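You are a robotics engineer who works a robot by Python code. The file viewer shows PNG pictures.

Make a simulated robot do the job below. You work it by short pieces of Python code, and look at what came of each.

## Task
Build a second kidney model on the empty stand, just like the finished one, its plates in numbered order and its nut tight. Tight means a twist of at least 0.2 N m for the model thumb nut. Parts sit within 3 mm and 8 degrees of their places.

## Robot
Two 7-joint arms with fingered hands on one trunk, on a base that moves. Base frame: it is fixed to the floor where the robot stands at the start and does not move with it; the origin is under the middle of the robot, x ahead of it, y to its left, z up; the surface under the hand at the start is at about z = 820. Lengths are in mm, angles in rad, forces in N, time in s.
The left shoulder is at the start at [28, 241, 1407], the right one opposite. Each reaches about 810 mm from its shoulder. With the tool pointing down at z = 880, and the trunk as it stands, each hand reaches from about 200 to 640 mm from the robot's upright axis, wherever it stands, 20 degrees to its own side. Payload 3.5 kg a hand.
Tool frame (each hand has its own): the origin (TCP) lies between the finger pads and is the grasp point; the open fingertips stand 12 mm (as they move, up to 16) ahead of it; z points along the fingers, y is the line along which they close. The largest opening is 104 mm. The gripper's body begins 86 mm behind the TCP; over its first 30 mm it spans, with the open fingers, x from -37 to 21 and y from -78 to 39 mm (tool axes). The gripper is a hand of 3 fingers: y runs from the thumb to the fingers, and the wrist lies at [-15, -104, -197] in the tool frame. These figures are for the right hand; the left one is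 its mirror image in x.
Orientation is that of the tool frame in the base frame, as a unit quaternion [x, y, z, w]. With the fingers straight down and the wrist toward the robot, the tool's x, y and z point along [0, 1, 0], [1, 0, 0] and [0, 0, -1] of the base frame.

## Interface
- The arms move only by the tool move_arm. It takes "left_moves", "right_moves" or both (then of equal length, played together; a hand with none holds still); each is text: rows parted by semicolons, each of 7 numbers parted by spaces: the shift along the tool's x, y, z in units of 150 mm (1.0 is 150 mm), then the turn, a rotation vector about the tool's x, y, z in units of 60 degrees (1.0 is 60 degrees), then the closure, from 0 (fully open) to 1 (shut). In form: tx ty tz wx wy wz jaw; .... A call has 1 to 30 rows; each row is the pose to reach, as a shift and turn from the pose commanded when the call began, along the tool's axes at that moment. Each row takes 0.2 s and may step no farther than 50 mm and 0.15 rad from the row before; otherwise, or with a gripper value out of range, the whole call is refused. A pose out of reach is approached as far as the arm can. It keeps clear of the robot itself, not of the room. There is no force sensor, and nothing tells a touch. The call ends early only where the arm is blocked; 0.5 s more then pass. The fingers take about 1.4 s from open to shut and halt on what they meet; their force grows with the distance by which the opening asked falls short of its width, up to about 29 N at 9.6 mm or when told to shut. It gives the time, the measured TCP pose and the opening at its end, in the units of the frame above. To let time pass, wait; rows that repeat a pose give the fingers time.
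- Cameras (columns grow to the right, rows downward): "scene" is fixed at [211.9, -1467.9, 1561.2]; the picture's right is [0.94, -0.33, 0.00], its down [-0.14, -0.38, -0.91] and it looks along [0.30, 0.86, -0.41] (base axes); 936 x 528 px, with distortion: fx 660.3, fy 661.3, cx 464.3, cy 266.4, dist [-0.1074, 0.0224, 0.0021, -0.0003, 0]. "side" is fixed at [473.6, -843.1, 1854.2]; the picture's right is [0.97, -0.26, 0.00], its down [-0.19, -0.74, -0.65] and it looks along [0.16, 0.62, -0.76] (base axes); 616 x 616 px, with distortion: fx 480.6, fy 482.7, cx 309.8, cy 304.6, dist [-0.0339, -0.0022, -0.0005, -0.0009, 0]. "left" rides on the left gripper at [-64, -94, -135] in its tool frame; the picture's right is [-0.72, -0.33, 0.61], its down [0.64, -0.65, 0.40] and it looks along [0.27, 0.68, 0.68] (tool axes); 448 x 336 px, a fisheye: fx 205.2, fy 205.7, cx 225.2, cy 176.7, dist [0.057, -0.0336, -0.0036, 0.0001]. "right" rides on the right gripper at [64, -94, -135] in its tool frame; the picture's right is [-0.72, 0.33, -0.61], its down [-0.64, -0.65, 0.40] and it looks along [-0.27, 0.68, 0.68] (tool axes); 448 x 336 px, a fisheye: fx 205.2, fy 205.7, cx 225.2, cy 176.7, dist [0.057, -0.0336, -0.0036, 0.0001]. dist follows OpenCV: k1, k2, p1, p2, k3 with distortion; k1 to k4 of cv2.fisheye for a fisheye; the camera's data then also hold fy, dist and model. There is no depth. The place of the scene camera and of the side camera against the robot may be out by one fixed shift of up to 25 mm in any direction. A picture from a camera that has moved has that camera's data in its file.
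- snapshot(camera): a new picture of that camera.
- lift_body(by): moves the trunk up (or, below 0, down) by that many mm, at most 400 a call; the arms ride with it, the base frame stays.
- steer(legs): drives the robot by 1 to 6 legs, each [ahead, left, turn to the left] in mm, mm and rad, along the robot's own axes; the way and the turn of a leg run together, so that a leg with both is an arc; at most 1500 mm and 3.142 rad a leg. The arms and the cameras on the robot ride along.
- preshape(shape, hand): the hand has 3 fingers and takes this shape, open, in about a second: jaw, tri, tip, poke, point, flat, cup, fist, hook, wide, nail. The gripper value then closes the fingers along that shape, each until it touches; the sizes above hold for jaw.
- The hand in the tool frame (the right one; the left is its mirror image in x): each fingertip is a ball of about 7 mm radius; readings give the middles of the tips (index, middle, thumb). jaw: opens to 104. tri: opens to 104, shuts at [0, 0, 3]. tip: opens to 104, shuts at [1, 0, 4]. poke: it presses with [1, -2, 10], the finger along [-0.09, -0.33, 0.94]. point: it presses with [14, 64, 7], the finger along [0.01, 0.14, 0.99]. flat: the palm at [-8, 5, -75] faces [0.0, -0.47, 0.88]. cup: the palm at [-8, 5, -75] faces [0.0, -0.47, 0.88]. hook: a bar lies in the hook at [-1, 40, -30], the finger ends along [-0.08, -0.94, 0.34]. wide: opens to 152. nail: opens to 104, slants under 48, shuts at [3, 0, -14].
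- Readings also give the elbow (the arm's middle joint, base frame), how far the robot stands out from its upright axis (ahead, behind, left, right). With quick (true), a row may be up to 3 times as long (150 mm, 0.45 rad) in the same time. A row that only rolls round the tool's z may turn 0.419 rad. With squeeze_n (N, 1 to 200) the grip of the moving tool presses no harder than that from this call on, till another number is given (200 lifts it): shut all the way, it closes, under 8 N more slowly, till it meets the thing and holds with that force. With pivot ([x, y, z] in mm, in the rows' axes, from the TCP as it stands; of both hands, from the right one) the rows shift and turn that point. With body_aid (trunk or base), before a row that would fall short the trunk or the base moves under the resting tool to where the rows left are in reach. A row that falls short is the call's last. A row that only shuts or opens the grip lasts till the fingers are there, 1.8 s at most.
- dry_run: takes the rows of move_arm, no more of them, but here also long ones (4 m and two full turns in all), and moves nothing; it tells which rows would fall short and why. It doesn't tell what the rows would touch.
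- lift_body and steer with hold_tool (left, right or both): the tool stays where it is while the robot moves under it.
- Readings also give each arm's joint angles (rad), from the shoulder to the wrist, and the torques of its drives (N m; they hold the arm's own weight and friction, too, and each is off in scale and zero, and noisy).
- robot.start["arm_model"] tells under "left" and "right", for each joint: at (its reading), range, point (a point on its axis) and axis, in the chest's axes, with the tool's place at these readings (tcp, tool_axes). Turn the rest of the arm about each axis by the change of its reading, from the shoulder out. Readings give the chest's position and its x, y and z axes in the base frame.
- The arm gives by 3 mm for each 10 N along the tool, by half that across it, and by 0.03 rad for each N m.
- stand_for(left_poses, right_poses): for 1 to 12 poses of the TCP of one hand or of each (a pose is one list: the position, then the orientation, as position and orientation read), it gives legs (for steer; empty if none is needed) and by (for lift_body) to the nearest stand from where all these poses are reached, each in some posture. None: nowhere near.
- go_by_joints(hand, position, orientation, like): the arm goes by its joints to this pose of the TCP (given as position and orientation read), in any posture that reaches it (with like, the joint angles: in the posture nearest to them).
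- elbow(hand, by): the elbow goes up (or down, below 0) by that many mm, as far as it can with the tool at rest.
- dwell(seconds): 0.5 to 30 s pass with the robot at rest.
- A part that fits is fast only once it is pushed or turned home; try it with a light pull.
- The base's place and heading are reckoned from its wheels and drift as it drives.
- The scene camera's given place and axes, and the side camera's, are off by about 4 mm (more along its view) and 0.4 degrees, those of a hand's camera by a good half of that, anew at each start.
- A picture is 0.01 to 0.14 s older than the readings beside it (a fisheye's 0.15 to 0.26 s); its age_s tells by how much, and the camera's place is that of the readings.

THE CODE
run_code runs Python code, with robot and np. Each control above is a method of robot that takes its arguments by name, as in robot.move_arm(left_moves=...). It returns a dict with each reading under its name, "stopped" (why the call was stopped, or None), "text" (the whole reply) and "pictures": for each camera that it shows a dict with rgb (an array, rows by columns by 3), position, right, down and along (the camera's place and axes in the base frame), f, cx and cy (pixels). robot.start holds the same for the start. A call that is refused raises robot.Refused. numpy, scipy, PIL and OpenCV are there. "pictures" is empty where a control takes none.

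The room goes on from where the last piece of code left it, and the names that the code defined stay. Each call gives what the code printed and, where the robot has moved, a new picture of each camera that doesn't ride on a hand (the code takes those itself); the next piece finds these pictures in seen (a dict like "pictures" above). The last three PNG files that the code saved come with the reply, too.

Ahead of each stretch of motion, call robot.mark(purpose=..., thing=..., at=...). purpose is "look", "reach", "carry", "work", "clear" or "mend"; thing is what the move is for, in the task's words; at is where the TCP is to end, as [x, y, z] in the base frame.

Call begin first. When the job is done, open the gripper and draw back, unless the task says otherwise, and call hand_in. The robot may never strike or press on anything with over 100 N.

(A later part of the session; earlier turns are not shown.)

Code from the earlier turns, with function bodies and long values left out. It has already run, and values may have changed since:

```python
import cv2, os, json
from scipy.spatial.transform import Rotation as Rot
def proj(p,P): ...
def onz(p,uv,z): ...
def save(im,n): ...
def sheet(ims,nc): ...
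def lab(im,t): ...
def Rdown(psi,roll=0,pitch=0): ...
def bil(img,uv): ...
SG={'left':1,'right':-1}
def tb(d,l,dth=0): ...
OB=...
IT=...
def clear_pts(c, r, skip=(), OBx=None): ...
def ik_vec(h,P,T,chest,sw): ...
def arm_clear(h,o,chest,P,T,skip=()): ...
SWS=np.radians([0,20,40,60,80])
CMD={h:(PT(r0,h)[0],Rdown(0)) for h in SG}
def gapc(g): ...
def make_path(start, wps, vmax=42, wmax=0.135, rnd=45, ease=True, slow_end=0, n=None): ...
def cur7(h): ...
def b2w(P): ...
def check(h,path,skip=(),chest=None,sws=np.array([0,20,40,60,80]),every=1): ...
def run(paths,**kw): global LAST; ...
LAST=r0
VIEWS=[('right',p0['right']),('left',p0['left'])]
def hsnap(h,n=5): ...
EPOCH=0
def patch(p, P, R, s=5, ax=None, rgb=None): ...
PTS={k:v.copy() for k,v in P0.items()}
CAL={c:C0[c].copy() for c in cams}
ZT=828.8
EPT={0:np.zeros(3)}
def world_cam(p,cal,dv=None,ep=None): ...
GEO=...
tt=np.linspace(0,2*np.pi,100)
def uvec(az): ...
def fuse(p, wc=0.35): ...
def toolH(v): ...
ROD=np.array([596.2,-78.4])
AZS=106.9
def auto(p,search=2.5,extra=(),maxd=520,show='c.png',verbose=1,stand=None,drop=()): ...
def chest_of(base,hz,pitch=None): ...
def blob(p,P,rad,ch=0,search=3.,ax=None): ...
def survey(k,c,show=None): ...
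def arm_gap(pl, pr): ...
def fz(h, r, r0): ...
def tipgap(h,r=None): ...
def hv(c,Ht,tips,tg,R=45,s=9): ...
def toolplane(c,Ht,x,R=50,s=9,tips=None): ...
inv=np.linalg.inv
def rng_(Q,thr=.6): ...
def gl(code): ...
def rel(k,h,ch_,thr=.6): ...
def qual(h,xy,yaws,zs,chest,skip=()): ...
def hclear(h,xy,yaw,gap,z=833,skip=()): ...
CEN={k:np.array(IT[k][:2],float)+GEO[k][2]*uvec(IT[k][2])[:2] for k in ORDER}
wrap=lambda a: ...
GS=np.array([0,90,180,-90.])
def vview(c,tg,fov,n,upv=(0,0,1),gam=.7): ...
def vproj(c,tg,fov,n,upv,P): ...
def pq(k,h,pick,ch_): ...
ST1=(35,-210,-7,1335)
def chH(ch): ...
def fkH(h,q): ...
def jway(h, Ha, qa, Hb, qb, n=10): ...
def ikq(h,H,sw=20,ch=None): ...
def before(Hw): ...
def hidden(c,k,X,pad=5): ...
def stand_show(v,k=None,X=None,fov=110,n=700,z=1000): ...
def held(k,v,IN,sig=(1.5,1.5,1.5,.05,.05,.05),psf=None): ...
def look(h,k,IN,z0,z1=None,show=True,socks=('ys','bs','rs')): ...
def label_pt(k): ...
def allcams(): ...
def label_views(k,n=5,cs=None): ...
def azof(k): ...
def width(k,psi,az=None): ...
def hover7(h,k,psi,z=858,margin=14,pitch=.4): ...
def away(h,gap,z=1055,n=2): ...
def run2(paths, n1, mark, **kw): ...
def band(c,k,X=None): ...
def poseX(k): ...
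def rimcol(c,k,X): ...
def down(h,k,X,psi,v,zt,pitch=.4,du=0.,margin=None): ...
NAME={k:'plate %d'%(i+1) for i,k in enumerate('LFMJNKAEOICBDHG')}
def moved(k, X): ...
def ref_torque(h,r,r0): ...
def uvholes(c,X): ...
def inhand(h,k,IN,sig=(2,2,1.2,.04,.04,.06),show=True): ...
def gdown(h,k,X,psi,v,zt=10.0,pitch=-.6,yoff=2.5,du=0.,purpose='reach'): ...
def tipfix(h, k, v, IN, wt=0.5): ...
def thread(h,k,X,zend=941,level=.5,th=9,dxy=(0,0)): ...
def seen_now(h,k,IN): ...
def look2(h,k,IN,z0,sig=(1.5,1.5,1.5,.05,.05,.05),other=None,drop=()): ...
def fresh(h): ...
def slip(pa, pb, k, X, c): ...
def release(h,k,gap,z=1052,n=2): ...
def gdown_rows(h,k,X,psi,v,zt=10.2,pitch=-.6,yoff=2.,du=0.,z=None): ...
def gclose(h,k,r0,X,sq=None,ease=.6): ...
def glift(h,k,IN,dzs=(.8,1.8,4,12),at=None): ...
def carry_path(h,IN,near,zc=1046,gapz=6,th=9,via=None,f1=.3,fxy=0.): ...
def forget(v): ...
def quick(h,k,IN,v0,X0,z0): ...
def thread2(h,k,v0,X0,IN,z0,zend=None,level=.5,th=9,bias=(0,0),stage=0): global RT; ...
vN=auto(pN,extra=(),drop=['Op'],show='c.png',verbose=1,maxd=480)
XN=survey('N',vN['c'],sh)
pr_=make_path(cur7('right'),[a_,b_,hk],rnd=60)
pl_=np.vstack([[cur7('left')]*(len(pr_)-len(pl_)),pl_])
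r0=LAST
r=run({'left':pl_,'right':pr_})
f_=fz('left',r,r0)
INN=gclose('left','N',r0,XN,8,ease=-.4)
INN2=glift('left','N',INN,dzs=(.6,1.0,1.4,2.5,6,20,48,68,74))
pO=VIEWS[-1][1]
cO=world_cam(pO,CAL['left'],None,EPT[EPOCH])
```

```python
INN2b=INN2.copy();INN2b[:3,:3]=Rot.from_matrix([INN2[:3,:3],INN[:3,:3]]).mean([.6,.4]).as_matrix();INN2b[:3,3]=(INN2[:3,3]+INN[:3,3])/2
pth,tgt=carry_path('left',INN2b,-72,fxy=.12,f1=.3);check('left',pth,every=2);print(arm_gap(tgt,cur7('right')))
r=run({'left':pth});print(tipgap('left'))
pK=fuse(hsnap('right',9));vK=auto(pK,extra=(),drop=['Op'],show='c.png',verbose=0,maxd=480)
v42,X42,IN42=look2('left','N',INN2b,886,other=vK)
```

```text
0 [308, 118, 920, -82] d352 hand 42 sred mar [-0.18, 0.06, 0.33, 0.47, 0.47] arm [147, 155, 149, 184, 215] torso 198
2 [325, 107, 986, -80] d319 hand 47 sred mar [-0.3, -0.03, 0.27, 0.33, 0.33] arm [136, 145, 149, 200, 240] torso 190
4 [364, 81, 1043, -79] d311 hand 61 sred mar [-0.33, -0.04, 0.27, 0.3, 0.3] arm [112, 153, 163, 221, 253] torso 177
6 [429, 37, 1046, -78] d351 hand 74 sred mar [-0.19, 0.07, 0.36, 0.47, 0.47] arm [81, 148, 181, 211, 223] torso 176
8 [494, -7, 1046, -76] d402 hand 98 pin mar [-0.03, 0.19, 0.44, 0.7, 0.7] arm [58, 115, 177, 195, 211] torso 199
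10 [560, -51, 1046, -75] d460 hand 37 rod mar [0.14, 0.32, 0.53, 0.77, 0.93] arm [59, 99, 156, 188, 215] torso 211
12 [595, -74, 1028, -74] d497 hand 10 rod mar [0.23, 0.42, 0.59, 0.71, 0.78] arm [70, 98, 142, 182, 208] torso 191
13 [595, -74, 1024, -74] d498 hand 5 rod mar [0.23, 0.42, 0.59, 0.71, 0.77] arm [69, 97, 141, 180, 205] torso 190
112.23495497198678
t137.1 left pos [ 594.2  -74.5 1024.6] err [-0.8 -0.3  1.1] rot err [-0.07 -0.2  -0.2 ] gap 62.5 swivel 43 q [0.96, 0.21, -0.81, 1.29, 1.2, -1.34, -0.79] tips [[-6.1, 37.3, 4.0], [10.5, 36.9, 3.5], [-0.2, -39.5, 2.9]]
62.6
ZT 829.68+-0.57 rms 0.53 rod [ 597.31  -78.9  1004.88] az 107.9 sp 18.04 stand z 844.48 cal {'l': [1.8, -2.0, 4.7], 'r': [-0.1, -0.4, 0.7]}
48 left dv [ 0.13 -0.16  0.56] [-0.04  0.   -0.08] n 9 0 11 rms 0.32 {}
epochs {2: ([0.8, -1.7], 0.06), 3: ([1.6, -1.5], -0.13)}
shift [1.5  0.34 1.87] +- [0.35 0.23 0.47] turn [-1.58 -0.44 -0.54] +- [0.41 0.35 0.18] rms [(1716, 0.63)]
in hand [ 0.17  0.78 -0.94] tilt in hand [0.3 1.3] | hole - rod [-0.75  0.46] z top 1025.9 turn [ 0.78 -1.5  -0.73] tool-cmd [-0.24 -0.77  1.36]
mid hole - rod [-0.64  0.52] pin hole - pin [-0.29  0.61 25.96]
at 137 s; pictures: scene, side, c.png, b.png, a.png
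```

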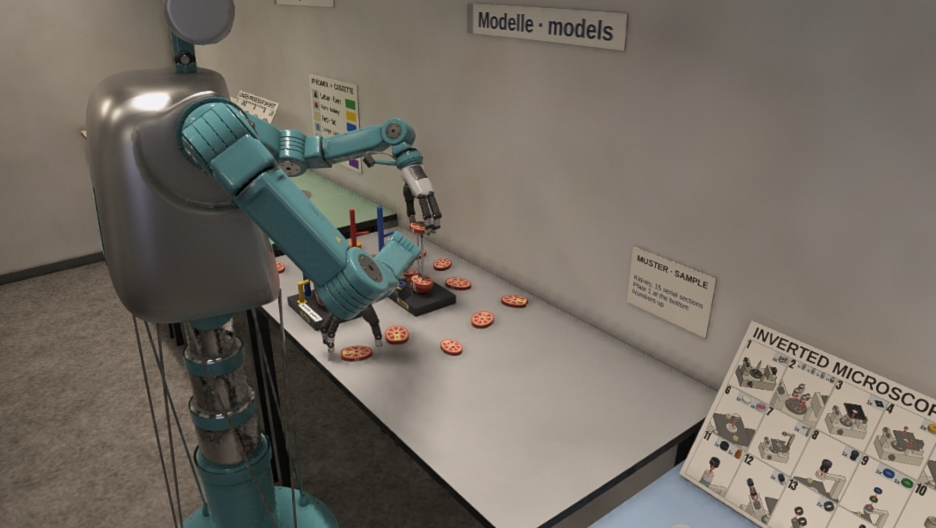

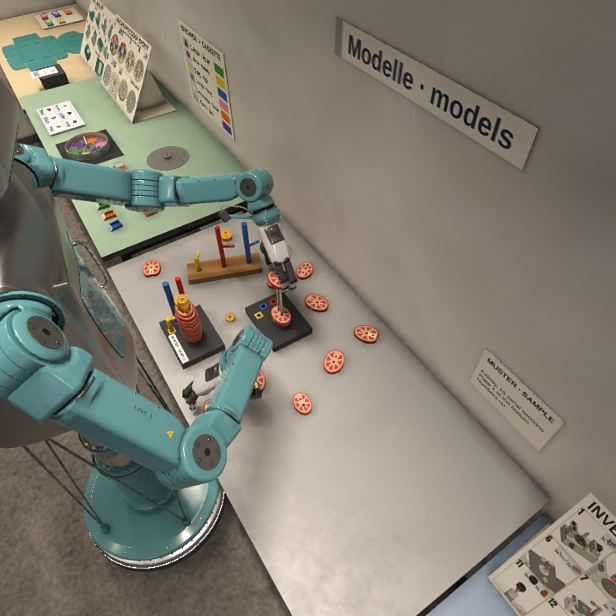

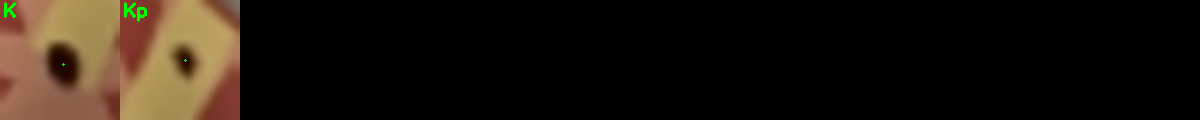

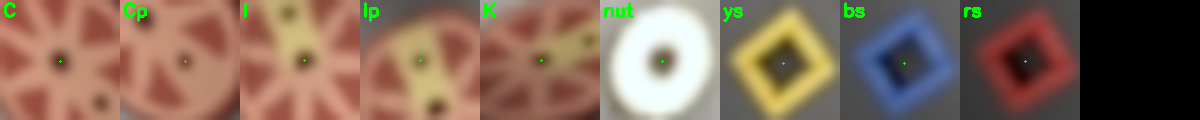

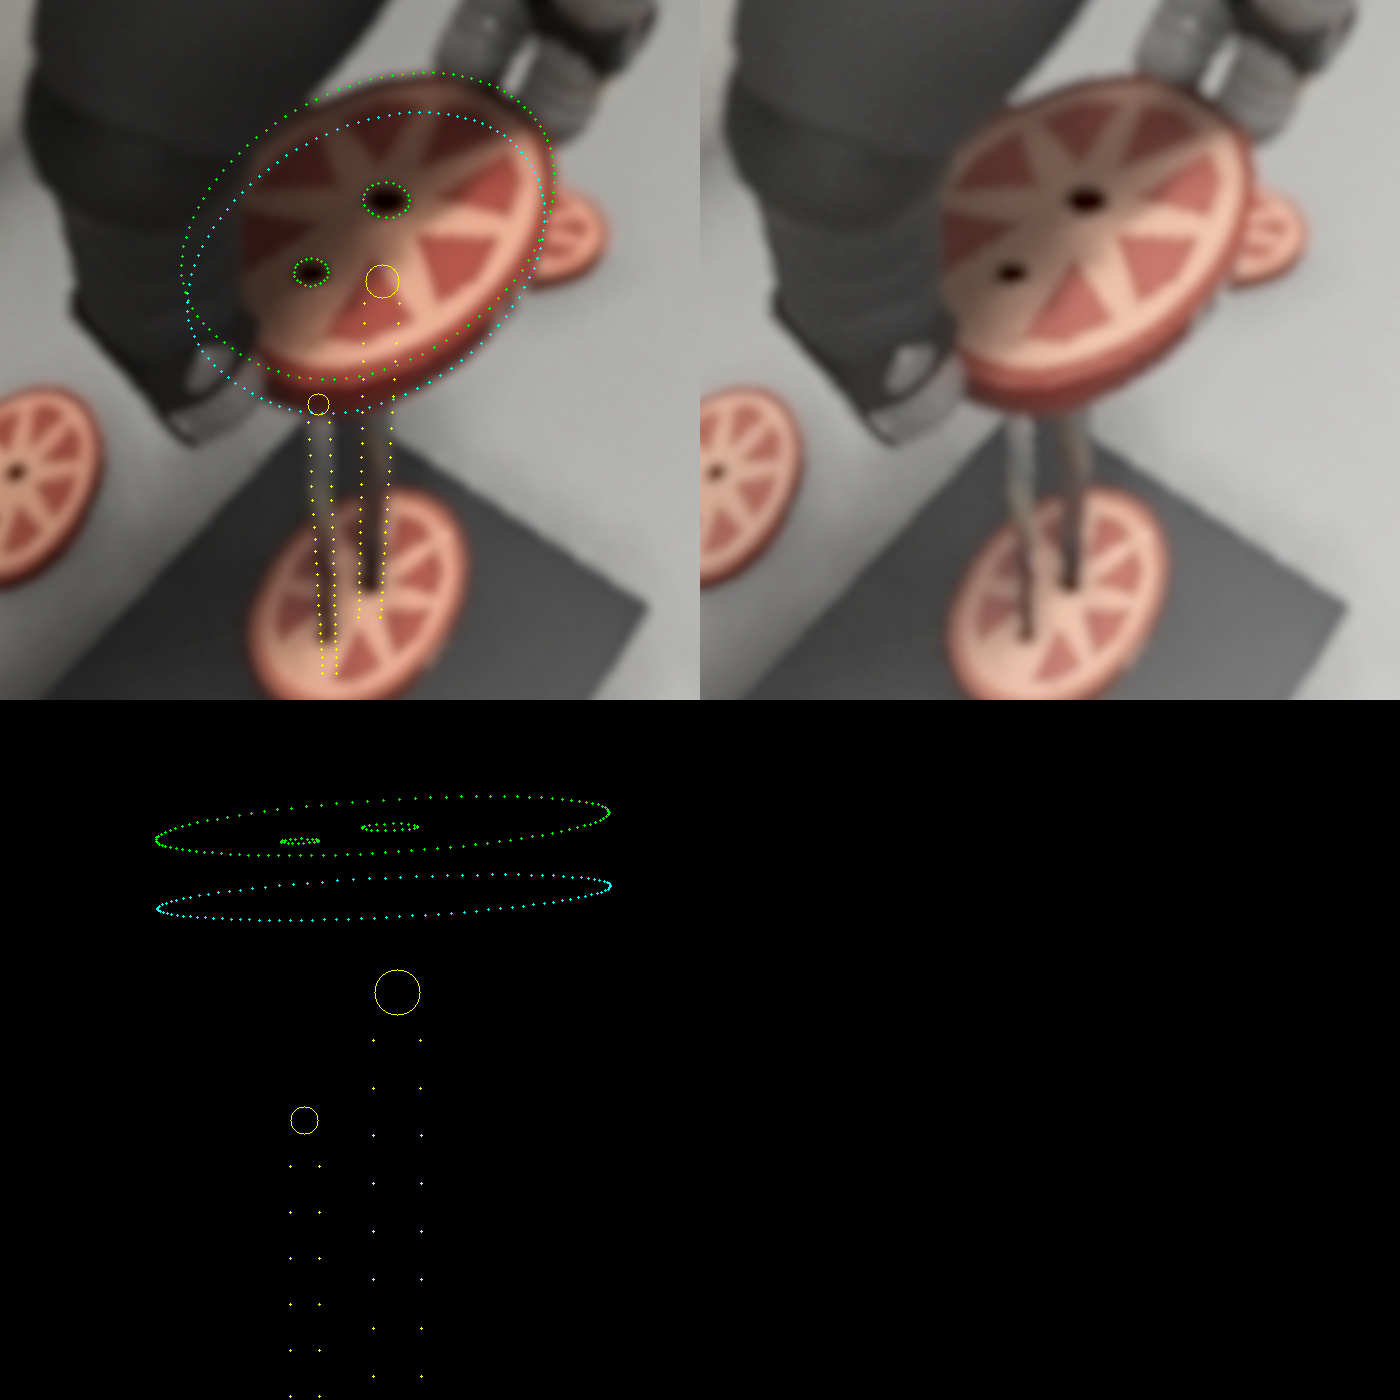

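```python
def anchor(v,IN,z):
    T=toolH(v);cam=(inv(T)@np.r_[v['c']['position'],1])[:3];d=IN[:3,3]-cam;J=IN.copy();J[:3,3]+=d*(z-IN[2,3])/d[2];X=T@J
    print('anchored',J[:3,3].round(2),'hole - rod',(X[:2,3]-ROD).round(2));return X,J
X42b,IN42b=anchor(v42,IN42,1.1)
ok=thread2('left','N',v42,X42b,IN42b,886)
```

```text
anchored [1.19 2.2  1.1 ] hole - rod [ 0.69 -0.64]
t138.2 left pos [ 593.4  -74.3 1012.3] err [-0.9 -0.7  1. ] rot err [ 0.1  -0.28  0.11] gap 62.9 swivel 43 q [0.94, 0.21, -0.81, 1.27, 1.19, -1.32, -0.79] tips [[-6.1, 37.3, 4.0], [10.5, 36.9, 3.5], [0.0, -38.6, 2.3]]
force [0.3 0.7 0.9]
slip (array([ 0.27, -0.29]), np.float64(0.98)) hole - rod [-0.14  0.33] pin hole - pin [-0.16  0.31 11.81] tool-cmd [-0.5 -0.5  1.5]
t139.5 left pos [593.4 -74.5 993.9] err [-1.  -0.7 -0.3] rot err [ 0.13 -0.54 -0.16] gap 63.5 swivel 43 q [0.92, 0.2, -0.82, 1.23, 1.19, -1.29, -0.84] tips [[-6.1, 37.3, 4.0], [10.5, 36.9, 3.5], [0.0, -38.6, 2.3]]
force [-0.2  0.8  1. ]
slip (array([ 0.41, -0.14]), np.float64(0.84)) hole - rod [0.15 0.27] pin hole - pin [ 0.27  0.29 -4.79] tool-cmd [-0.4 -0.4  1.9]
t140.9 left pos [593.6 -74.8 939.3] err [-0.8 -1.   1.7] rot err [ 0.13 -0.54 -0.16] gap 63.5 swivel 42 q [0.87, 0.16, -0.83, 1.09, 1.18, -1.19, -0.97] tips [[-6.1, 37.3, 4.0], [10.5, 36.9, 3.5], [0.0, -38.6, 2.3]]
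force [0.4 0.8 0.7] 61.7
slip (array([ 0.36, -0.08]), np.float64(0.92))
at 141 s; pictures: scene, side, a.png
```

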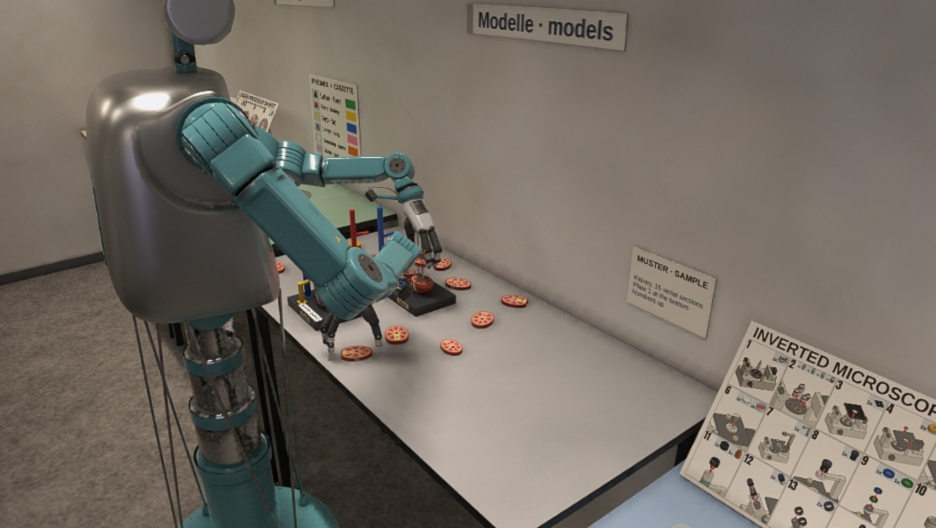

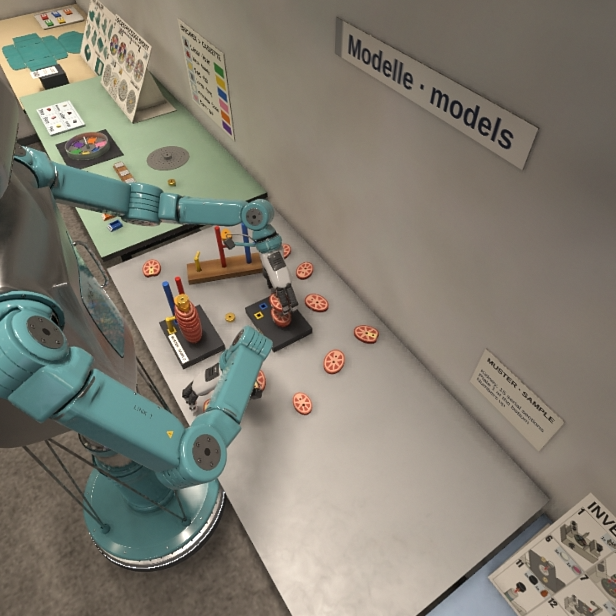

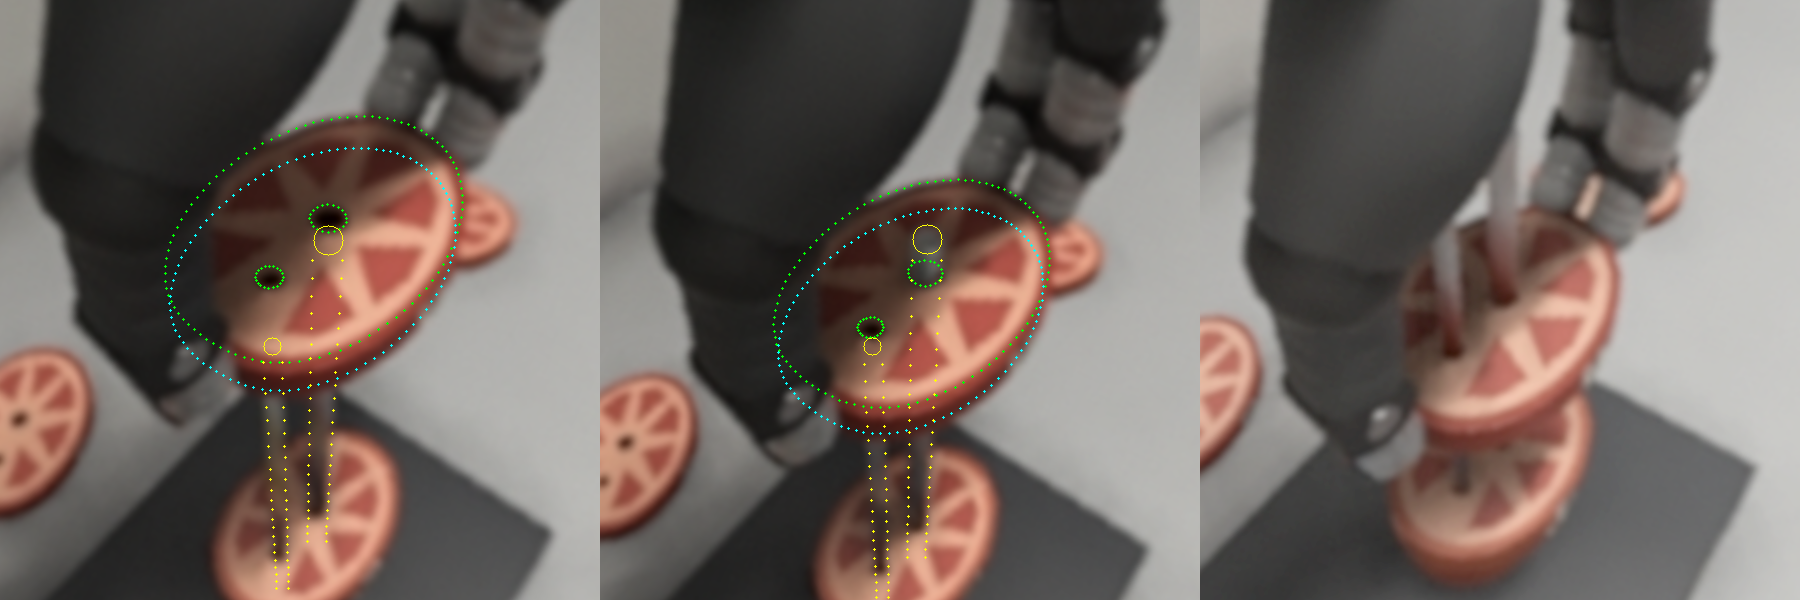

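```python
release('left','N',86)
AC=allcams()
PTS['Op']=onz(cO,blob(cO,PTS['O']+uvec(-97)*18,2.5,search=5)[0],ZT)-(onz(cO,blob(cO,PTS['O'],3.5,search=3)[0],ZT)-PTS['O']);print(azof('O'),np.linalg.norm(PTS['Op']-PTS['O']))
def top_views(k,n=4):
    P=PTS[k];L_=[]
    for i,h,c in AC:
        d=c['position']-P;D_=np.linalg.norm(d);ring=P+np.c_[38*np.cos(tt[::12]),38*np.sin(tt[::12]),0*tt[::12]];uv=proj(c,ring)
        inside=(np.hypot(uv[:,0]-224,uv[:,1]-172)<224)&(uv[:,1]>1)&(uv[:,1]<334)&(uv[:,0]>1)&(uv[:,0]<446)
        if inside.mean()<.45: continue
        q=proj(c,P+np.c_[20*np.cos(tt[::12]),20*np.sin(tt[::12]),0*tt[::12]]);col=bil(c['rgb'].astype(np.float32),q);red=((col[:,0]-col[:,2])/(col[:,0]+col[:,2]+5)>.1).mean()
        if red<.45: continue
        L_.append((red*inside.mean()*np.sqrt(d[2]/D_)/D_*(1.4 if h=='right' else 1),i,h,c,D_))
    L_.sort(key=lambda x:-x[0]);keep=[]
    for x in L_:
        if all(np.linalg.norm(x[3]['position']-y[3]['position'])>25 for y in keep): keep.append(x)
    out=[]
    for s,i,h,c,D_ in keep[:n]:
        az=azof(k);im=patch(c,P,45,4,[uvec(az),uvec(az+90)])[0][::-1];im=np.clip(im,0,255).astype(np.uint8).copy()
        for x_ in(-35,-30,30,35): cv2.line(im,(int((45+x_)*4),170),(int((45+x_)*4),190),(0,255,0),1)
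        for y_ in(-25,25): cv2.line(im,(170,int((45+y_)*4)),(190,int((45+y_)*4)),(0,255,0),1)
        out.append(lab(im,'%s %d%s %d'%(k,i,h[0],D_)))
    return out+[np.zeros_like(out[0])]*(n-len(out))
save(sheet(sum([top_views(k_) for k_ in 'KAEOI'],[]),4),'a.png')
```

```text
t143.5 left pos [ 594.1  -73.5 1053.9] err [-0.3  0.3  1.9] rot err [ 0.03 -0.67 -0.05] gap 88.0 swivel 43 q [1.0, 0.21, -0.78, 1.32, 1.21, -1.4, -0.74] tips [[-7.2, 49.7, 4.3], [10.7, 49.4, 4.0], [-0.7, -50.8, 2.7]]
-97.48152492936207 22.848710234284955
at 144 s; pictures: scene, side, a.png
```

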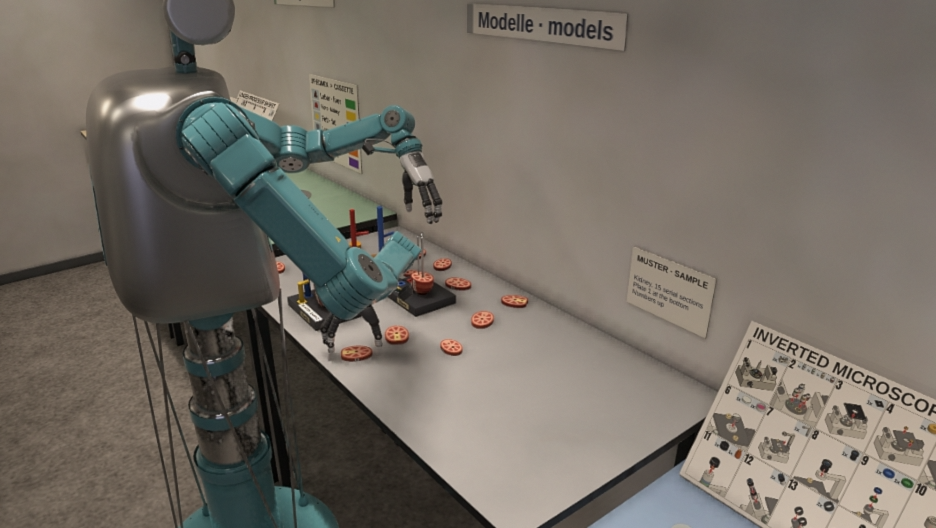

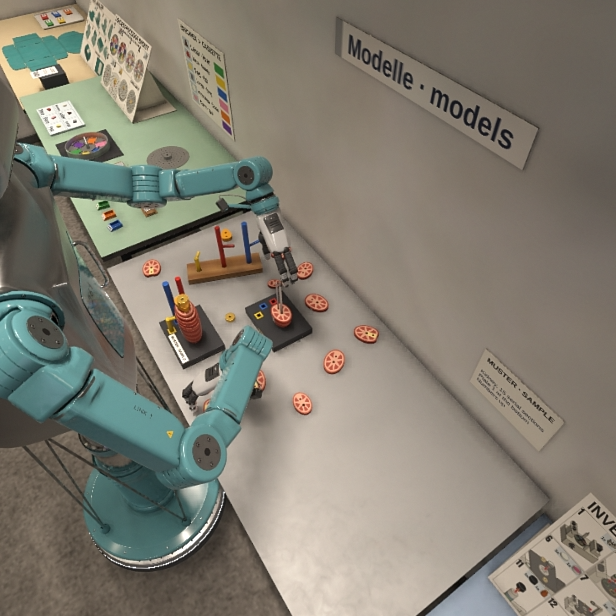

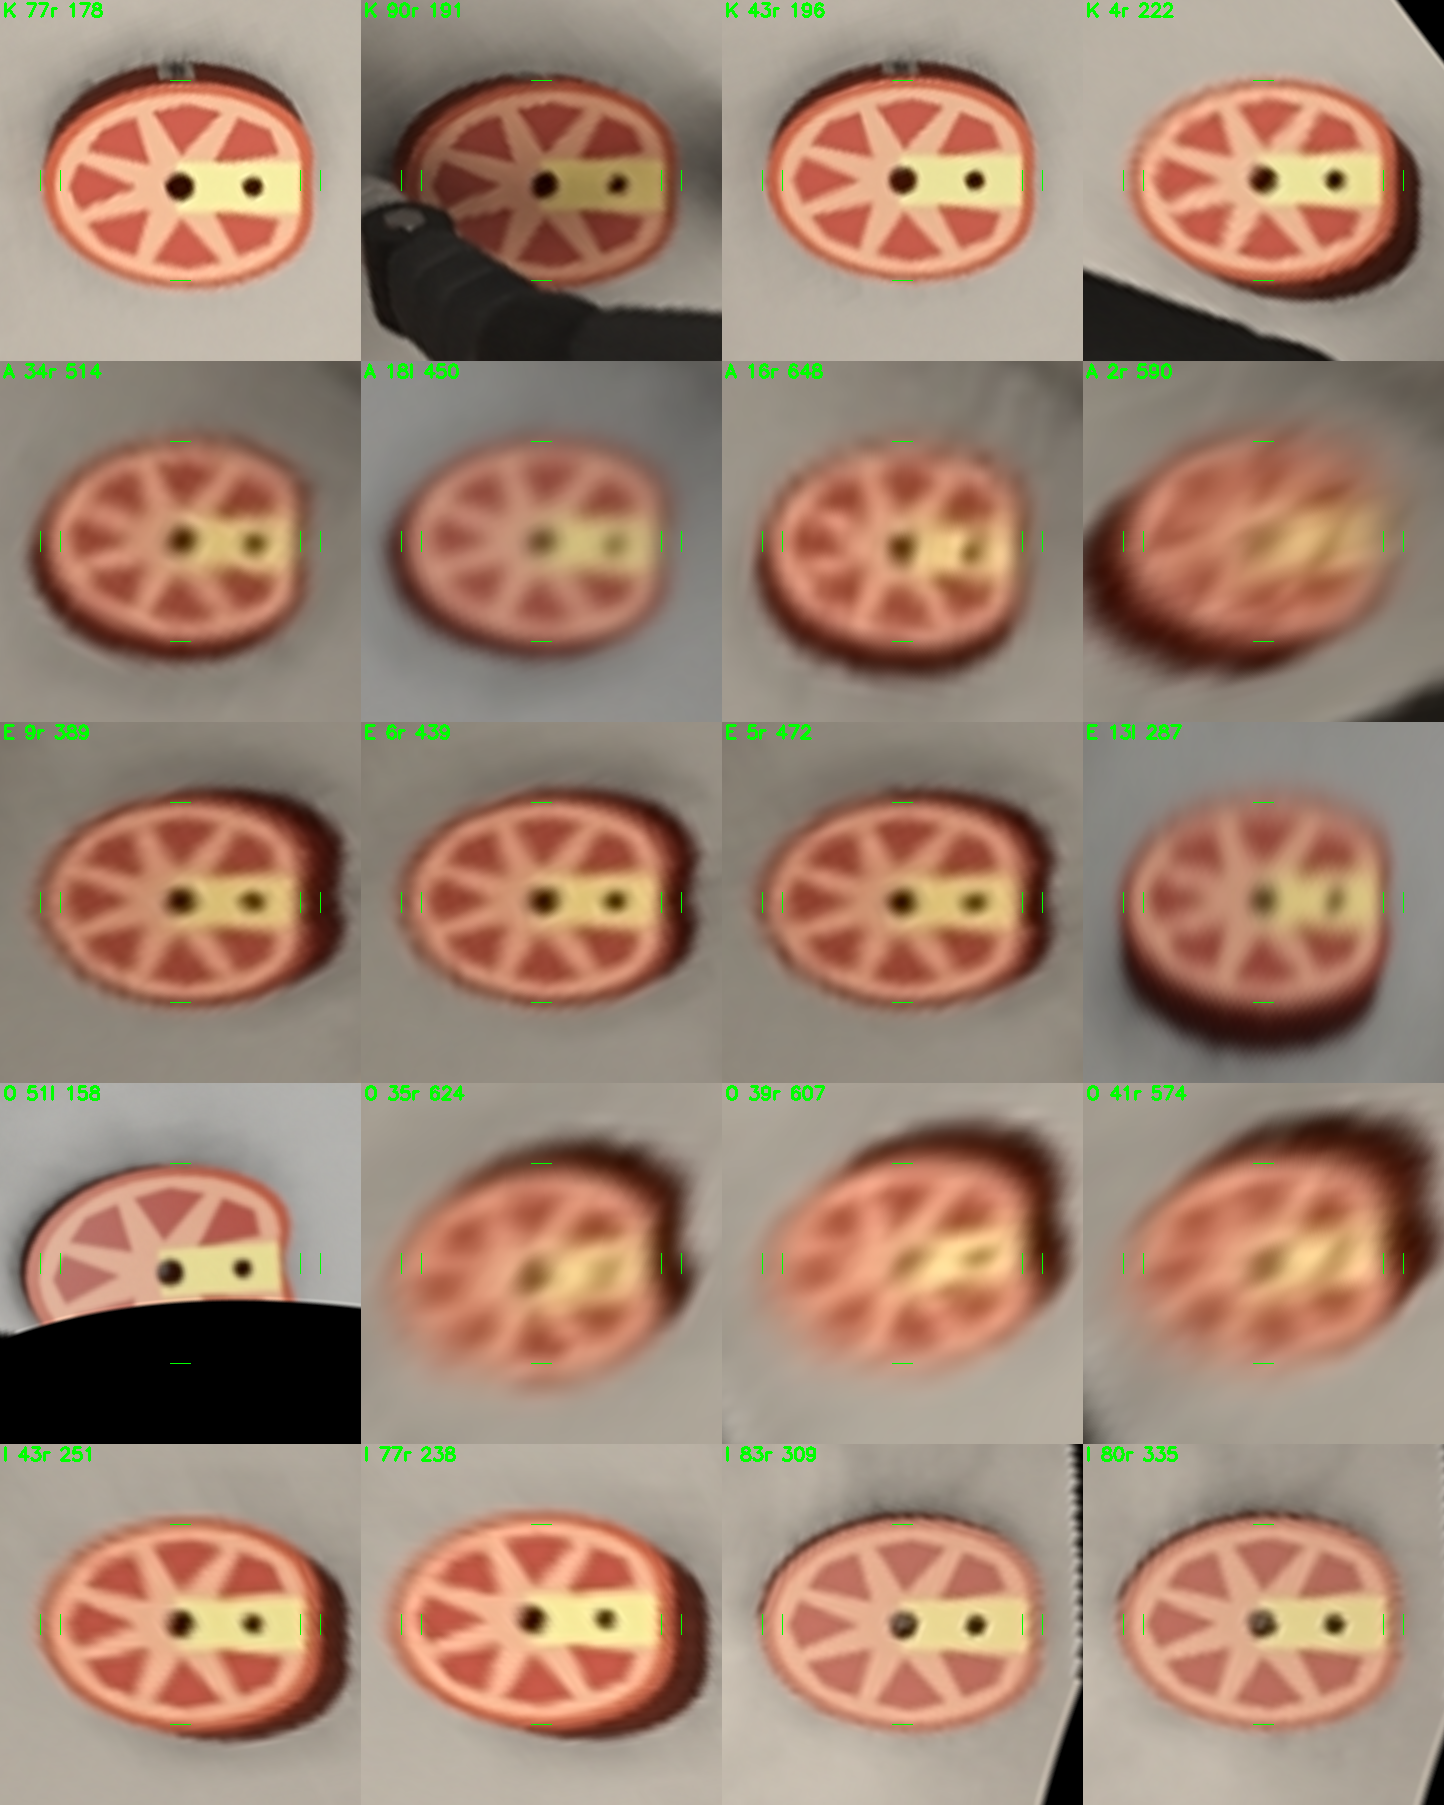

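```python
from scipy.optimize import least_squares
from scipy import ndimage as ndi
cK=[c for i,h,c in AC if i==43][0]
pk_,azk=onz(cK,blob(cK,PTS['K'],3.5,search=2.5)[0],ZT),azof('K')
st=.25;Ug,Vg=np.meshgrid(np.arange(-45,45,st),np.arange(-34,34,st))
TK=np.log(bil(cK['rgb'].astype(np.float32),proj(cK,pk_+Ug[...,None]*uvec(azk)+Vg[...,None]*uvec(azk+90)))[...,1]+15)
inside=((Ug-1.5)/33.6)**2+(Vg/23.6)**2<1
w_=ndi.gaussian_filter(inside.astype(float),4);TKf=np.where(inside,TK,ndi.gaussian_filter(TK*inside,8)/np.maximum(ndi.gaussian_filter(inside.astype(float),8),1e-6))
def scalefit(k,c,h):
    P=PTS[k];az=azof(k);g=np.log(c['rgb'][...,1].astype(np.float32)+15)
    uv0=proj(c,P);rad=int(45*c['f']/np.linalg.norm(P-c['position'])*1.35)+3
    xs,ys=np.meshgrid(np.arange(max(0,int(uv0[0])-rad),min(448,int(uv0[0])+rad)),np.arange(max(0,int(uv0[1])-rad),min(336,int(uv0[1])+rad)))
    ss=3;off=(np.arange(ss)+.5)/ss-.5;X=xs.repeat(ss,0).repeat(ss,1)+np.tile(off,xs.shape[1])[None];Y=ys.repeat(ss,0).repeat(ss,1)+np.tile(off,xs.shape[0])[:,None]
    gx,gy=np.meshgrid(np.arange(-60,60,1.),np.arange(-60,60,1.));G=P+gx[...,None]*uvec(az)+gy[...,None]*uvec(az+90);q=proj(c,G).reshape(-1,2)
    from scipy.interpolate import griddata
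    UV=griddata(q,np.c_[gx.ravel(),gy.ravel()],(X,Y),fill_value=99.)
    def model(x):
        a=x[2];u=(UV[...,0]-x[0])*np.cos(a)+(UV[...,1]-x[1])*np.sin(a);v=-(UV[...,0]-x[0])*np.sin(a)+(UV[...,1]-x[1])*np.cos(a);u=u/x[3];v=v/x[4]
        im=ndi.map_coordinates(TKf,[(v+34)/st,(u+45)/st],order=1,mode='nearest');im=ndi.gaussian_filter(im,abs(x[5])*ss)
        return im[1::ss,1::ss],u[1::ss,1::ss],v[1::ss,1::ss]
    x=np.array([0,0,0,1.03,1.03,.5 if h=='right' else .9])
    for it in range(2):
        _,u,v=model(x);m=(((u-1.5)/33)**2+(v/23)**2<1)&(u<8)&(np.hypot(xs-224,ys-172)<222)&(ys<334)
        def res(x):
            im=model(x)[0][m];A=np.c_[im,np.ones(m.sum()),u[m],v[m]];y=g[ys,xs][m];return A@np.linalg.lstsq(A,y,rcond=None)[0]-y
        z=least_squares(res,x,x_scale=[1,1,.03,.03,.03,.3],loss='soft_l1',f_scale=.04,diff_step=None,jac='3-point');x=z.x
    J=z.jac;sd=np.sqrt(np.diag(np.linalg.inv(J.T@J+1e-9*np.eye(6))))*np.std(z.fun)
    return 'n%d su %.3f+-%.3f sv %.3f+-%.3f rms %.3f'%(m.sum(),x[3],sd[3],x[4],sd[4],np.std(z.fun))
PTS['Op']=PTS['O']+uvec(-95.5)*18
for k_,ids in(('K',(4,77)),('A',(34,18,16)),('E',(9,6,5,13)),('O',(51,35)),('I',(43,77,83,80))):
    for i,h,c in AC:
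        if i in ids: print(k_,i,h,int(np.linalg.norm(PTS[k_]-c['position'])),scalefit(k_,c,h))
for k_,i_ in(('O',51),('E',13),('K',77)):
    c=[c for i,h,c in AC if i==i_][0];print(k_,rimcol(c,k_,poseX(k_)))
```

```text
Traceback (most recent call last):
  File "code150", line 7, in <module>
    TK=np.log(bil(cK['rgb'].astype(np.float32),proj(cK,pk_+Ug[...,None]*uvec(azk)+Vg[...,None]*uvec(azk+90)))[...,1]+15)
              ~~~^^^^^^^^^^^^^^^^^^^^^^^^^^^^^^^^^^^^^^^^^^^^^^^^^^^^^^^^^^^^^^^^^^^^^^^^^^^^^^^^^^^^^^^^^^^^
  File "code10", line 4, in bil
    o=cv2.remap(img,uv.reshape(-1,1,2)[...,0],uv.reshape(-1,1,2)[...,1],cv2.INTER_CUBIC)
cv2.error: OpenCV(4.12.0) /io/opencv/modules/imgproc/src/imgwarp.cpp:1713: error: (-215:Assertion failed) dst.cols < SHRT_MAX && dst.rows < SHRT_MAX && src.cols < SHRT_MAX && src.rows < SHRT_MAX in function 'remap'
at 144 s; pictures: none, as the robot has not moved
```

```python
q_=proj(cK,pk_+Ug[...,None]*uvec(azk)+Vg[...,None]*uvec(azk+90)).astype(np.float32)
TK=np.log(np.maximum(cv2.remap(cK['rgb'][...,1].astype(np.float32),q_[...,0],q_[...,1],cv2.INTER_CUBIC),0)+15)
inside=((Ug-1.5)/33.6)**2+(Vg/23.6)**2<1
TKf=np.where(inside,TK,ndi.gaussian_filter(TK*inside,8)/np.maximum(ndi.gaussian_filter(inside.astype(float),8),1e-6))
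from scipy.interpolate import griddata
def scalefit(k,c,h):
    P=PTS[k];az=azof(k);g=np.log(c['rgb'][...,1].astype(np.float32)+15)
    uv0=proj(c,P);rad=int(45*c['f']/np.linalg.norm(P-c['position'])*1.35)+3
    xs,ys=np.meshgrid(np.arange(max(0,int(uv0[0])-rad),min(448,int(uv0[0])+rad)),np.arange(max(0,int(uv0[1])-rad),min(336,int(uv0[1])+rad)))
    ss=3;off=(np.arange(ss)+.5)/ss-.5;X=xs.repeat(ss,0).repeat(ss,1)+np.tile(off,xs.shape[1])[None];Y=ys.repeat(ss,0).repeat(ss,1)+np.tile(off,xs.shape[0])[:,None]
    gx,gy=np.meshgrid(np.arange(-60,60,2.),np.arange(-60,60,2.));G=P+gx[...,None]*uvec(az)+gy[...,None]*uvec(az+90);q=proj(c,G).reshape(-1,2)
    UV=griddata(q,np.c_[gx.ravel(),gy.ravel()],(X,Y),fill_value=99.)
    def model(x):
        a=x[2];u=(UV[...,0]-x[0])*np.cos(a)+(UV[...,1]-x[1])*np.sin(a);v=-(UV[...,0]-x[0])*np.sin(a)+(UV[...,1]-x[1])*np.cos(a);u=u/x[3];v=v/x[4]
        im=ndi.map_coordinates(TKf,[(v+34)/st,(u+45)/st],order=1,mode='nearest');im=ndi.gaussian_filter(im,abs(x[5])*ss)
        return im[1::ss,1::ss],u[1::ss,1::ss],v[1::ss,1::ss]
    x=np.array([0.1,0.1,0.01,1.03,1.03,.5 if h=='right' else .9])
    for it in range(2):
        _,u,v=model(x);m=(((u-1.5)/33)**2+(v/23)**2<1)&(u<8)&(np.hypot(xs-224,ys-172)<222)&(ys<334)
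        def res(x):
            im=model(x)[0][m];A=np.c_[im,np.ones(m.sum()),u[m],v[m]];y=g[ys,xs][m];return A@np.linalg.lstsq(A,y,rcond=None)[0]-y
        z=least_squares(res,x,x_scale=[1,1,.03,.03,.03,.3],loss='soft_l1',f_scale=.04,jac='3-point');x=z.x
    J=z.jac;sd=np.sqrt(np.diag(np.linalg.inv(J.T@J+1e-9*np.eye(6))))*np.std(z.fun)
    return 'n%d su %.3f+-%.3f sv %.3f+-%.3f rms %.3f'%(m.sum(),x[3],sd[3],x[4],sd[4],np.std(z.fun))
PTS['Op']=PTS['O']+uvec(-95.5)*18
for k_,ids in(('K',(4,77)),('A',(34,18,16)),('E',(9,6,5,13)),('O',(51,35)),('I',(43,77,83,80))):
    for i,h,c in AC:
        if i in ids: print(k_,i,h,int(np.linalg.norm(PTS[k_]-c['position'])),scalefit(k_,c,h))
for k_,i_ in(('O',51),('E',13),('K',77)):
    c=[c for i,h,c in AC if i==i_][0];print(k_,rimcol(c,k_,poseX(k_)))
```

```text
K 4 right 222 n784 su 0.995+-0.002 sv 0.999+-0.001 rms 0.040
K 77 right 178 n1725 su 1.012+-0.001 sv 1.012+-0.001 rms 0.043
A 16 right 648 n133 su 0.994+-0.013 sv 1.003+-0.012 rms 0.060
A 18 left 450 n289 su 0.983+-0.013 sv 1.018+-0.011 rms 0.059
A 34 right 514 n226 su 1.009+-0.009 sv 1.007+-0.008 rms 0.063
E 5 right 472 n259 su 1.034+-0.008 sv 1.030+-0.007 rms 0.066
E 6 right 439 n287 su 1.033+-0.008 sv 1.027+-0.006 rms 0.064
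E 9 right 389 n309 su 1.034+-0.007 sv 1.032+-0.005 rms 0.067
E 13 left 287 n461 su 1.026+-0.010 sv 1.062+-0.012 rms 0.076
O 35 right 624 n101 su 1.041+-0.020 sv 1.037+-0.017 rms 0.053
O 51 left 158 n1272 su 1.028+-0.051 sv 0.873+-0.077 rms 0.278
I 43 right 251 n671 su 1.033+-0.004 sv 1.042+-0.003 rms 0.061
I 77 right 238 n660 su 1.050+-0.004 sv 1.055+-0.002 rms 0.057
I 80 right 335 n715 su 1.052+-0.003 sv 1.049+-0.002 rms 0.043
I 83 right 309 n837 su 1.052+-0.002 sv 1.049+-0.002 rms 0.044
O (array([82., 61., 55.], dtype=float32), np.float32(0.73), np.float32(0.66), 3.2)
E (array([45., 17., 14.], dtype=float32), np.float32(0.39), np.float32(0.31), 5.2)
K (array([71., 36., 27.], dtype=float32), np.float32(0.51), np.float32(0.38), 5.5)
at 144 s; pictures: none, as the robot has not moved
```

```python
ORDER2=list('AOEICBDHG')+['ad'];NAME.update({k:'plate %d'%(i+7) for i,k in enumerate('AOEICBDHG')})
GEO['A']=(72.,52,1.5,8.5);GEO['O']=(73.5,53,1.3,9.);GEO['E']=(74.,53.5,1.5,8.);GEO['ad']=(46,36,6,0)
for k in ORDER2:
    IT[k]=(PTS[k][0],PTS[k][1],azof(k),GEO[k][1]);CEN[k]=(PTS[k]+uvec(azof(k))*(GEO[k][2]-GEO[k][3]*.4))[:2]
OB['stack']=((*(ROD+uvec(AZS)[:2]*2),850),(*(ROD+uvec(AZS)[:2]*2),925),37)
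OPT={}
for k in ORDER2:
    for h in SG:
        L_=[]
        for g0 in GS:
            for off in(0,-8,8,-15,15,-22,22,-30,30):
                psi=IT[k][2]+g0+off;gap=width(k,psi)+12;c_=min(hclear(h,CEN[k],psi,gap,z)[0] for z in(832,870,930))
                if c_>=7: L_.append((g0,off,float(wrap(psi)),float(wrap(AZS+g0+off)),c_))
        OPT[k,h]=L_
STS=[(35,l_,dg,hz) for l_ in range(-490,-49,40) for dg in range(-55,56,8) for hz in(1295,1335,1375,1407)]
def torso_clear(ch_):
    P=np.array([[x,y,z] for x in(-90,0,80) for y in(-115,-60,0,60,115) for z in(-320,-200)],float)@ch_[1].T+ch_[0];return clear_pts(P,np.full(len(P),50.)).min()
import time;t0=time.time();CHS=[chest_of(tb(*s[:3]),s[3]) for s in STS];TC_=np.array([torso_clear(c) for c in CHS]);STS=[s for s,t in zip(STS,TC_) if t>20];CHS=[c for c,t in zip(CHS,TC_) if t>20];print(len(STS),TC_.min())
YW=np.arange(-180,180,5.)
QR={h:np.array([qual(h,ROD,YW,[945,1035],c,skip=('rod','pin','stack')) for c in CHS]) for h in SG};print(time.time()-t0)
```

```text
672 56.5276256974758
20.553844213485718
at 144 s; pictures: none, as the robot has not moved
```

```python
QP={}
for k in ORDER2:
    for h in SG:
        if not OPT[k,h]: continue
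        ys=[o[2] for o in OPT[k,h]];sh_=np.array([c[0]+c[1]@[20,240.5*SG[h],0] for c in CHS]);near=np.linalg.norm(sh_[:,:2]-CEN[k],axis=1)<640
        QP[k,h]=np.array([qual(h,CEN[k],ys,[832,960],c) if n_ else np.full(len(ys),-1.) for c,n_ in zip(CHS,near)])
def qr(h,y): i=(y+180)/5;i0=int(np.floor(i))%72;f=i-np.floor(i);return QR[h][:,i0]*(1-f)+QR[h][:,(i0+1)%72]*f
SA=np.array(STS,float);cur_=np.array(ST1,float)
def mv(a,b):
    d=np.abs(a[:,None,1]-b[None,:,1]);t=np.abs(a[:,None,2]-b[None,:,2]);z=np.abs(a[:,None,3]-b[None,:,3])
    return ((d>1)|(t>.5))*(2+d/200+t/30)+(z>3)*(1.0+z/200)
MV=mv(SA,SA)
def pen(q): return np.where(q<.45,1e3,np.maximum(.95-q,0)*4)
def solve(order,c0):
    cost=c0.copy();back=[]
    for k in order:
        best=np.full(len(SA),1e9);arg=[None]*len(SA);pre=(cost[:,None]+MV);pi=pre.argmin(0);pre=pre.min(0)
        for h in SG:
            for j,o in enumerate(OPT[k,h]):
                a=pre+pen(QP[k,h][:,j])+(abs(o[1])/15)**2*.8+max(20-o[4],0)*.05+abs(wrap(o[3]-o[2]))*0
                if a.min()>900: continue
                b=a[:,None]+MV*1.15;bi=b.argmin(0);b=b.min(0)+pen(qr(h,o[3]))
                for s in np.where(b<best)[0]: best[s]=b[s];arg[s]=(h,o,bi[s],pi[bi[s]],j)
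        cost=best;back.append(arg)
    s=cost.argmin();print('cost',cost.min());out=[]
    for k,arg in zip(order[::-1],back[::-1]):
        h,o,sp,s0,j=arg[s];out.append((k,h[0],np.round(o,0).tolist(),STS[sp],round(float(QP[k,h][sp,j]),2),STS[s],round(float(qr(h,o[3])[s]),2)));s=s0
    for x in out[::-1]: print(x)
solve(ORDER2,mv(cur_[None],SA)[0])
```

```text
cost 14.831157155623703
('A', 'r', [0.0, -8.0, -43.0, 100.0, 17.0], (35, -210, 33, 1335), 1.2, (35, -210, 33, 1335), 1.2)
('O', 'l', [180.0, 0.0, 84.0, -72.0, 25.0], (35, -210, 33, 1335), 0.97, (35, -210, -55, 1335), 1.2)
('E', 'l', [90.0, 0.0, -51.0, -162.0, 35.0], (35, -210, -55, 1335), 1.2, (35, -210, -55, 1335), 0.7)
('I', 'l', [-90.0, 0.0, 170.0, 18.0, 49.0], (35, -210, -55, 1407), 0.99, (35, -210, -55, 1407), 1.2)
('C', 'l', [180.0, 0.0, -51.0, -72.0, 38.0], (35, -210, -55, 1407), 1.2, (35, -210, -55, 1407), 1.2)
('B', 'l', [-90.0, 8.0, -28.0, 26.0, 23.0], (35, -210, -55, 1407), 0.93, (35, -210, -55, 1407), 1.03)
('D', 'l', [180.0, 0.0, 52.0, -72.0, 12.0], (35, -210, -55, 1407), 1.2, (35, -210, -55, 1407), 1.2)
('H', 'l', [180.0, 0.0, -76.0, -72.0, 65.0], (35, -210, -55, 1407), 1.2, (35, -210, -55, 1407), 1.2)
('G', 'l', [90.0, 0.0, 74.0, -162.0, 12.0], (35, -210, -55, 1407), 1.18, (35, -210, -55, 1407), 0.7)
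('ad', 'l', [90.0, 15.0, 16.0, -147.0, 46.0], (35, -210, -55, 1407), 1.2, (35, -210, -55, 1407), 0.92)
at 144 s; pictures: none, as the robot has not moved
```

```python
def qual2(h,xy,yaws,zs,chest,skip=()):
    # as qual, but the arm must be clear for every elbow place from 20 degrees up that the joints allow
    T=np.array([Rdown(y) for y in yaws]);Q=np.full(len(yaws),9.);qq=None
    for z in zs:
        P=np.tile([xy[0],xy[1],z],(len(yaws),1)).astype(float);o=ik_vec(h,P,T,chest,SWS);cl,ct=arm_clear(h,o,chest,P,T,skip)
        q=np.minimum(o['mar']/0.2,np.minimum(ct/25,((576-o['d'])/16)[:,None]));q=(np.minimum(q,1.2)-np.array([0,0,0,.1,.3])).max(1)
        c=np.where(o['mar'][:,1:]>.05,cl[:,1:],999).min(1)/30
        Q=np.minimum(Q,np.minimum(q,c));qq=o['q'][:,2]
    return Q,qq
def best_opts(k,h,ch_,top=2,chp=None):
    O_=OPT[k,h]
    if not O_: return []
    a,qa=qual2(h,CEN[k],[o[2] for o in O_],[832,960],chp or ch_);b,qb=qual2(h,ROD,[o[3] for o in O_],[945,1035],ch_,skip=('rod','pin','stack'))
    L_=[(round(float(pen(np.array(min(x,y)))+(abs(o[1])/15)**2*.8+max(20-o[4],0)*.05+np.abs(u-v)[[4,6]].sum()*.15),2),int(o[0]),int(o[1]),int(o[2]),int(o[3]),int(o[4]),round(float(x),1),round(float(y),1)) for o,x,y,u,v in zip(O_,a,b,qa,qb)]
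    return sorted(L_)[:top]
res=[]
for l_ in(-330,-290,-250,-210,-170):
    for dg in(-70,-62,-55,-48,-40,-32):
        for hz in(1350,1380,1407,1440):
            ch_=chest_of(tb(35,l_,dg),hz,pitch=None if hz<=1407 else .0224);b_={k:best_opts(k,'left',ch_,1)[0] for k in ORDER2[1:]}
            res.append((sum(min(b[0],6) for b in b_.values()),l_,dg,hz,b_))
res.sort(key=lambda x:x[0])
for x in res[:5]:
    print(x[:4]);[print('   ',k,b) for k,b in x[4].items()]
```

```text
(8.22, -290, -40, 1380)
    O (0.33, 90, 0, -5, -162, 44, 1.1, 0.9)
    E (2.48, 180, 22, 60, -50, 11, 1.1, 1.2)
    I (0.83, -90, 0, 170, 17, 49, 0.9, 1.1)
    C (0.02, 180, 0, -51, -72, 38, 1.2, 1.2)
    B (1.54, -90, 15, -21, 32, 32, 0.8, 0.8)
    D (0.88, 180, 0, 52, -72, 11, 1.2, 1.2)
    H (0.31, -90, 8, 21, 25, 65, 1.0, 1.0)
    G (1.41, 90, 0, 73, -162, 11, 0.9, 0.9)
    ad (0.42, 90, 0, 1, -162, 56, 1.2, 0.9)
(8.36, -290, -48, 1407)
    O (0.4, 90, 0, -5, -162, 44, 0.9, 0.9)
    E (2.5, 180, 22, 60, -50, 11, 1.2, 1.2)
    I (0.84, -90, 0, 170, 17, 49, 0.9, 1.0)
    C (0.02, 180, 0, -51, -72, 38, 0.9, 1.2)
    B (1.05, -90, 15, -21, 32, 32, 0.9, 1.2)
    D (0.89, 180, 0, 52, -72, 11, 1.2, 1.2)
    H (0.1, -90, 0, 13, 17, 65, 1.2, 1.0)
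    G (1.38, 90, 0, 73, -162, 11, 1.2, 0.9)
    ad (1.18, 90, 8, 9, -154, 60, 0.8, 0.9)
(8.52, -290, -40, 1407)
    O (0.33, 90, 0, -5, -162, 44, 1.1, 0.9)
    E (2.5, 180, 22, 60, -50, 11, 1.2, 1.2)
    I (0.85, -90, 0, 170, 17, 49, 0.9, 1.2)
    C (0.82, 180, 15, -36, -57, 21, 1.1, 1.2)
    B (0.98, -90, 15, -21, 32, 32, 1.0, 1.1)
    D (0.89, 180, 0, 52, -72, 11, 1.2, 1.2)
    H (0.09, -90, 0, 13, 17, 65, 1.2, 1.2)
    G (1.38, 90, 0, 73, -162, 11, 1.2, 0.9)
    ad (0.68, 90, 8, 9, -154, 60, 1.1, 0.9)
(8.82, -250, -40, 1380)
    O (0.9, 90, 0, -5, -162, 44, 0.8, 0.9)
    E (2.48, 180, 22, 60, -50, 11, 1.0, 1.2)
    I (0.85, -90, 0, 170, 17, 49, 0.9, 1.2)
    C (0.02, 180, 0, -51, -72, 38, 1.1, 1.2)
    B (1.79, -90, 8, -28, 25, 23, 0.6, 0.9)
    D (0.88, 180, 0, 52, -72, 11, 1.2, 1.2)
    H (0.07, -90, 0, 13, 17, 65, 1.2, 1.2)
    G (1.38, 90, 0, 73, -162, 11, 1.0, 0.9)
    ad (0.45, 90, 0, 1, -162, 56, 1.2, 0.9)
(9.19, -170, -70, 1440)
    O (2.28, -90, -8, 166, 9, 48, 0.5, 1.1)
    E (2.49, 180, 22, 60, -50, 11, 1.2, 1.2)
    I (0.68, -90, 0, 170, 17, 49, 1.1, 1.2)
    C (0.01, 180, 0, -51, -72, 38, 1.2, 1.2)
    B (0.97, -90, 15, -21, 32, 32, 1.0, 1.2)
    D (0.9, 180, 0, 52, -72, 11, 1.2, 1.2)
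    H (0.07, -90, 0, 13, 17, 65, 1.2, 1.2)
    G (1.4, 90, 0, 73, -162, 11, 1.2, 0.9)
    ad (0.39, 90, 0, 1, -162, 56, 1.0, 0.9)
at 144 s; pictures: none, as the robot has not moved
```

```python
sh=[];XK=survey('K',vK['c'],sh);save(sheet(sh,2),'a.png')
print(toolH(vK)[:3,3]-b2w(CMD['right'][0]))
pr_=gdown_rows('right','K',XK,azof('K'),vK,zt=10.8,du=1.);print(pr_[-1].round(1),cur7('right').round(1))
park=np.array([330,250,1050,-10,0,0,gapc(66)]);pl_=make_path(cur7('left'),[park]);check('left',pl_,every=2)
```

```text
K spacing 18.27 az 170.5 [ 391.98 -272.25  829.68] size [72.2 50.6  2.1  5.7] err 0.14 n 55
[ 0.676 -1.21  -2.792]
[ 387.7 -269.8  833.4  172.2    0.    -0.6    0.2] [ 388.5 -271.3  852.   172.     0.    -0.6    0.2]
0 [584, -61, 1052, -71] d479 hand 42 rod mar [0.2, 0.37, 0.57, 0.78, 0.85] arm [70, 103, 153, 191, 221] torso 203
2 [538, -5, 1052, -60] d417 hand 49 rod mar [0.11, 0.3, 0.53, 0.77, 0.77] arm [58, 111, 174, 196, 216] torso 212
4 [486, 59, 1051, -47] d357 hand 97 red mar [0.04, 0.25, 0.49, 0.49, 0.49] arm [79, 147, 185, 212, 225] torso 177
6 [433, 123, 1051, -35] d312 hand 83 red mar [-0.01, 0.21, 0.3, 0.3, 0.3] arm [112, 155, 166, 225, 260] torso 163
8 [381, 187, 1050, -22] d286 hand 63 red mar [-0.05, 0.18, 0.2, 0.2, 0.2] arm [136, 141, 161, 225, 304] torso 170
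10 [338, 240, 1050, -12] d280 hand 108 red mar [-0.07, 0.17, 0.18, 0.18, 0.18] arm [138, 142, 172, 238, 315] torso 189
11 [330, 250, 1050, -10] d281 hand 118 red mar [-0.08, 0.17, 0.18, 0.18, 0.18] arm [139, 142, 175, 242, 318] torso 193
at 144 s; pictures: a.png
```

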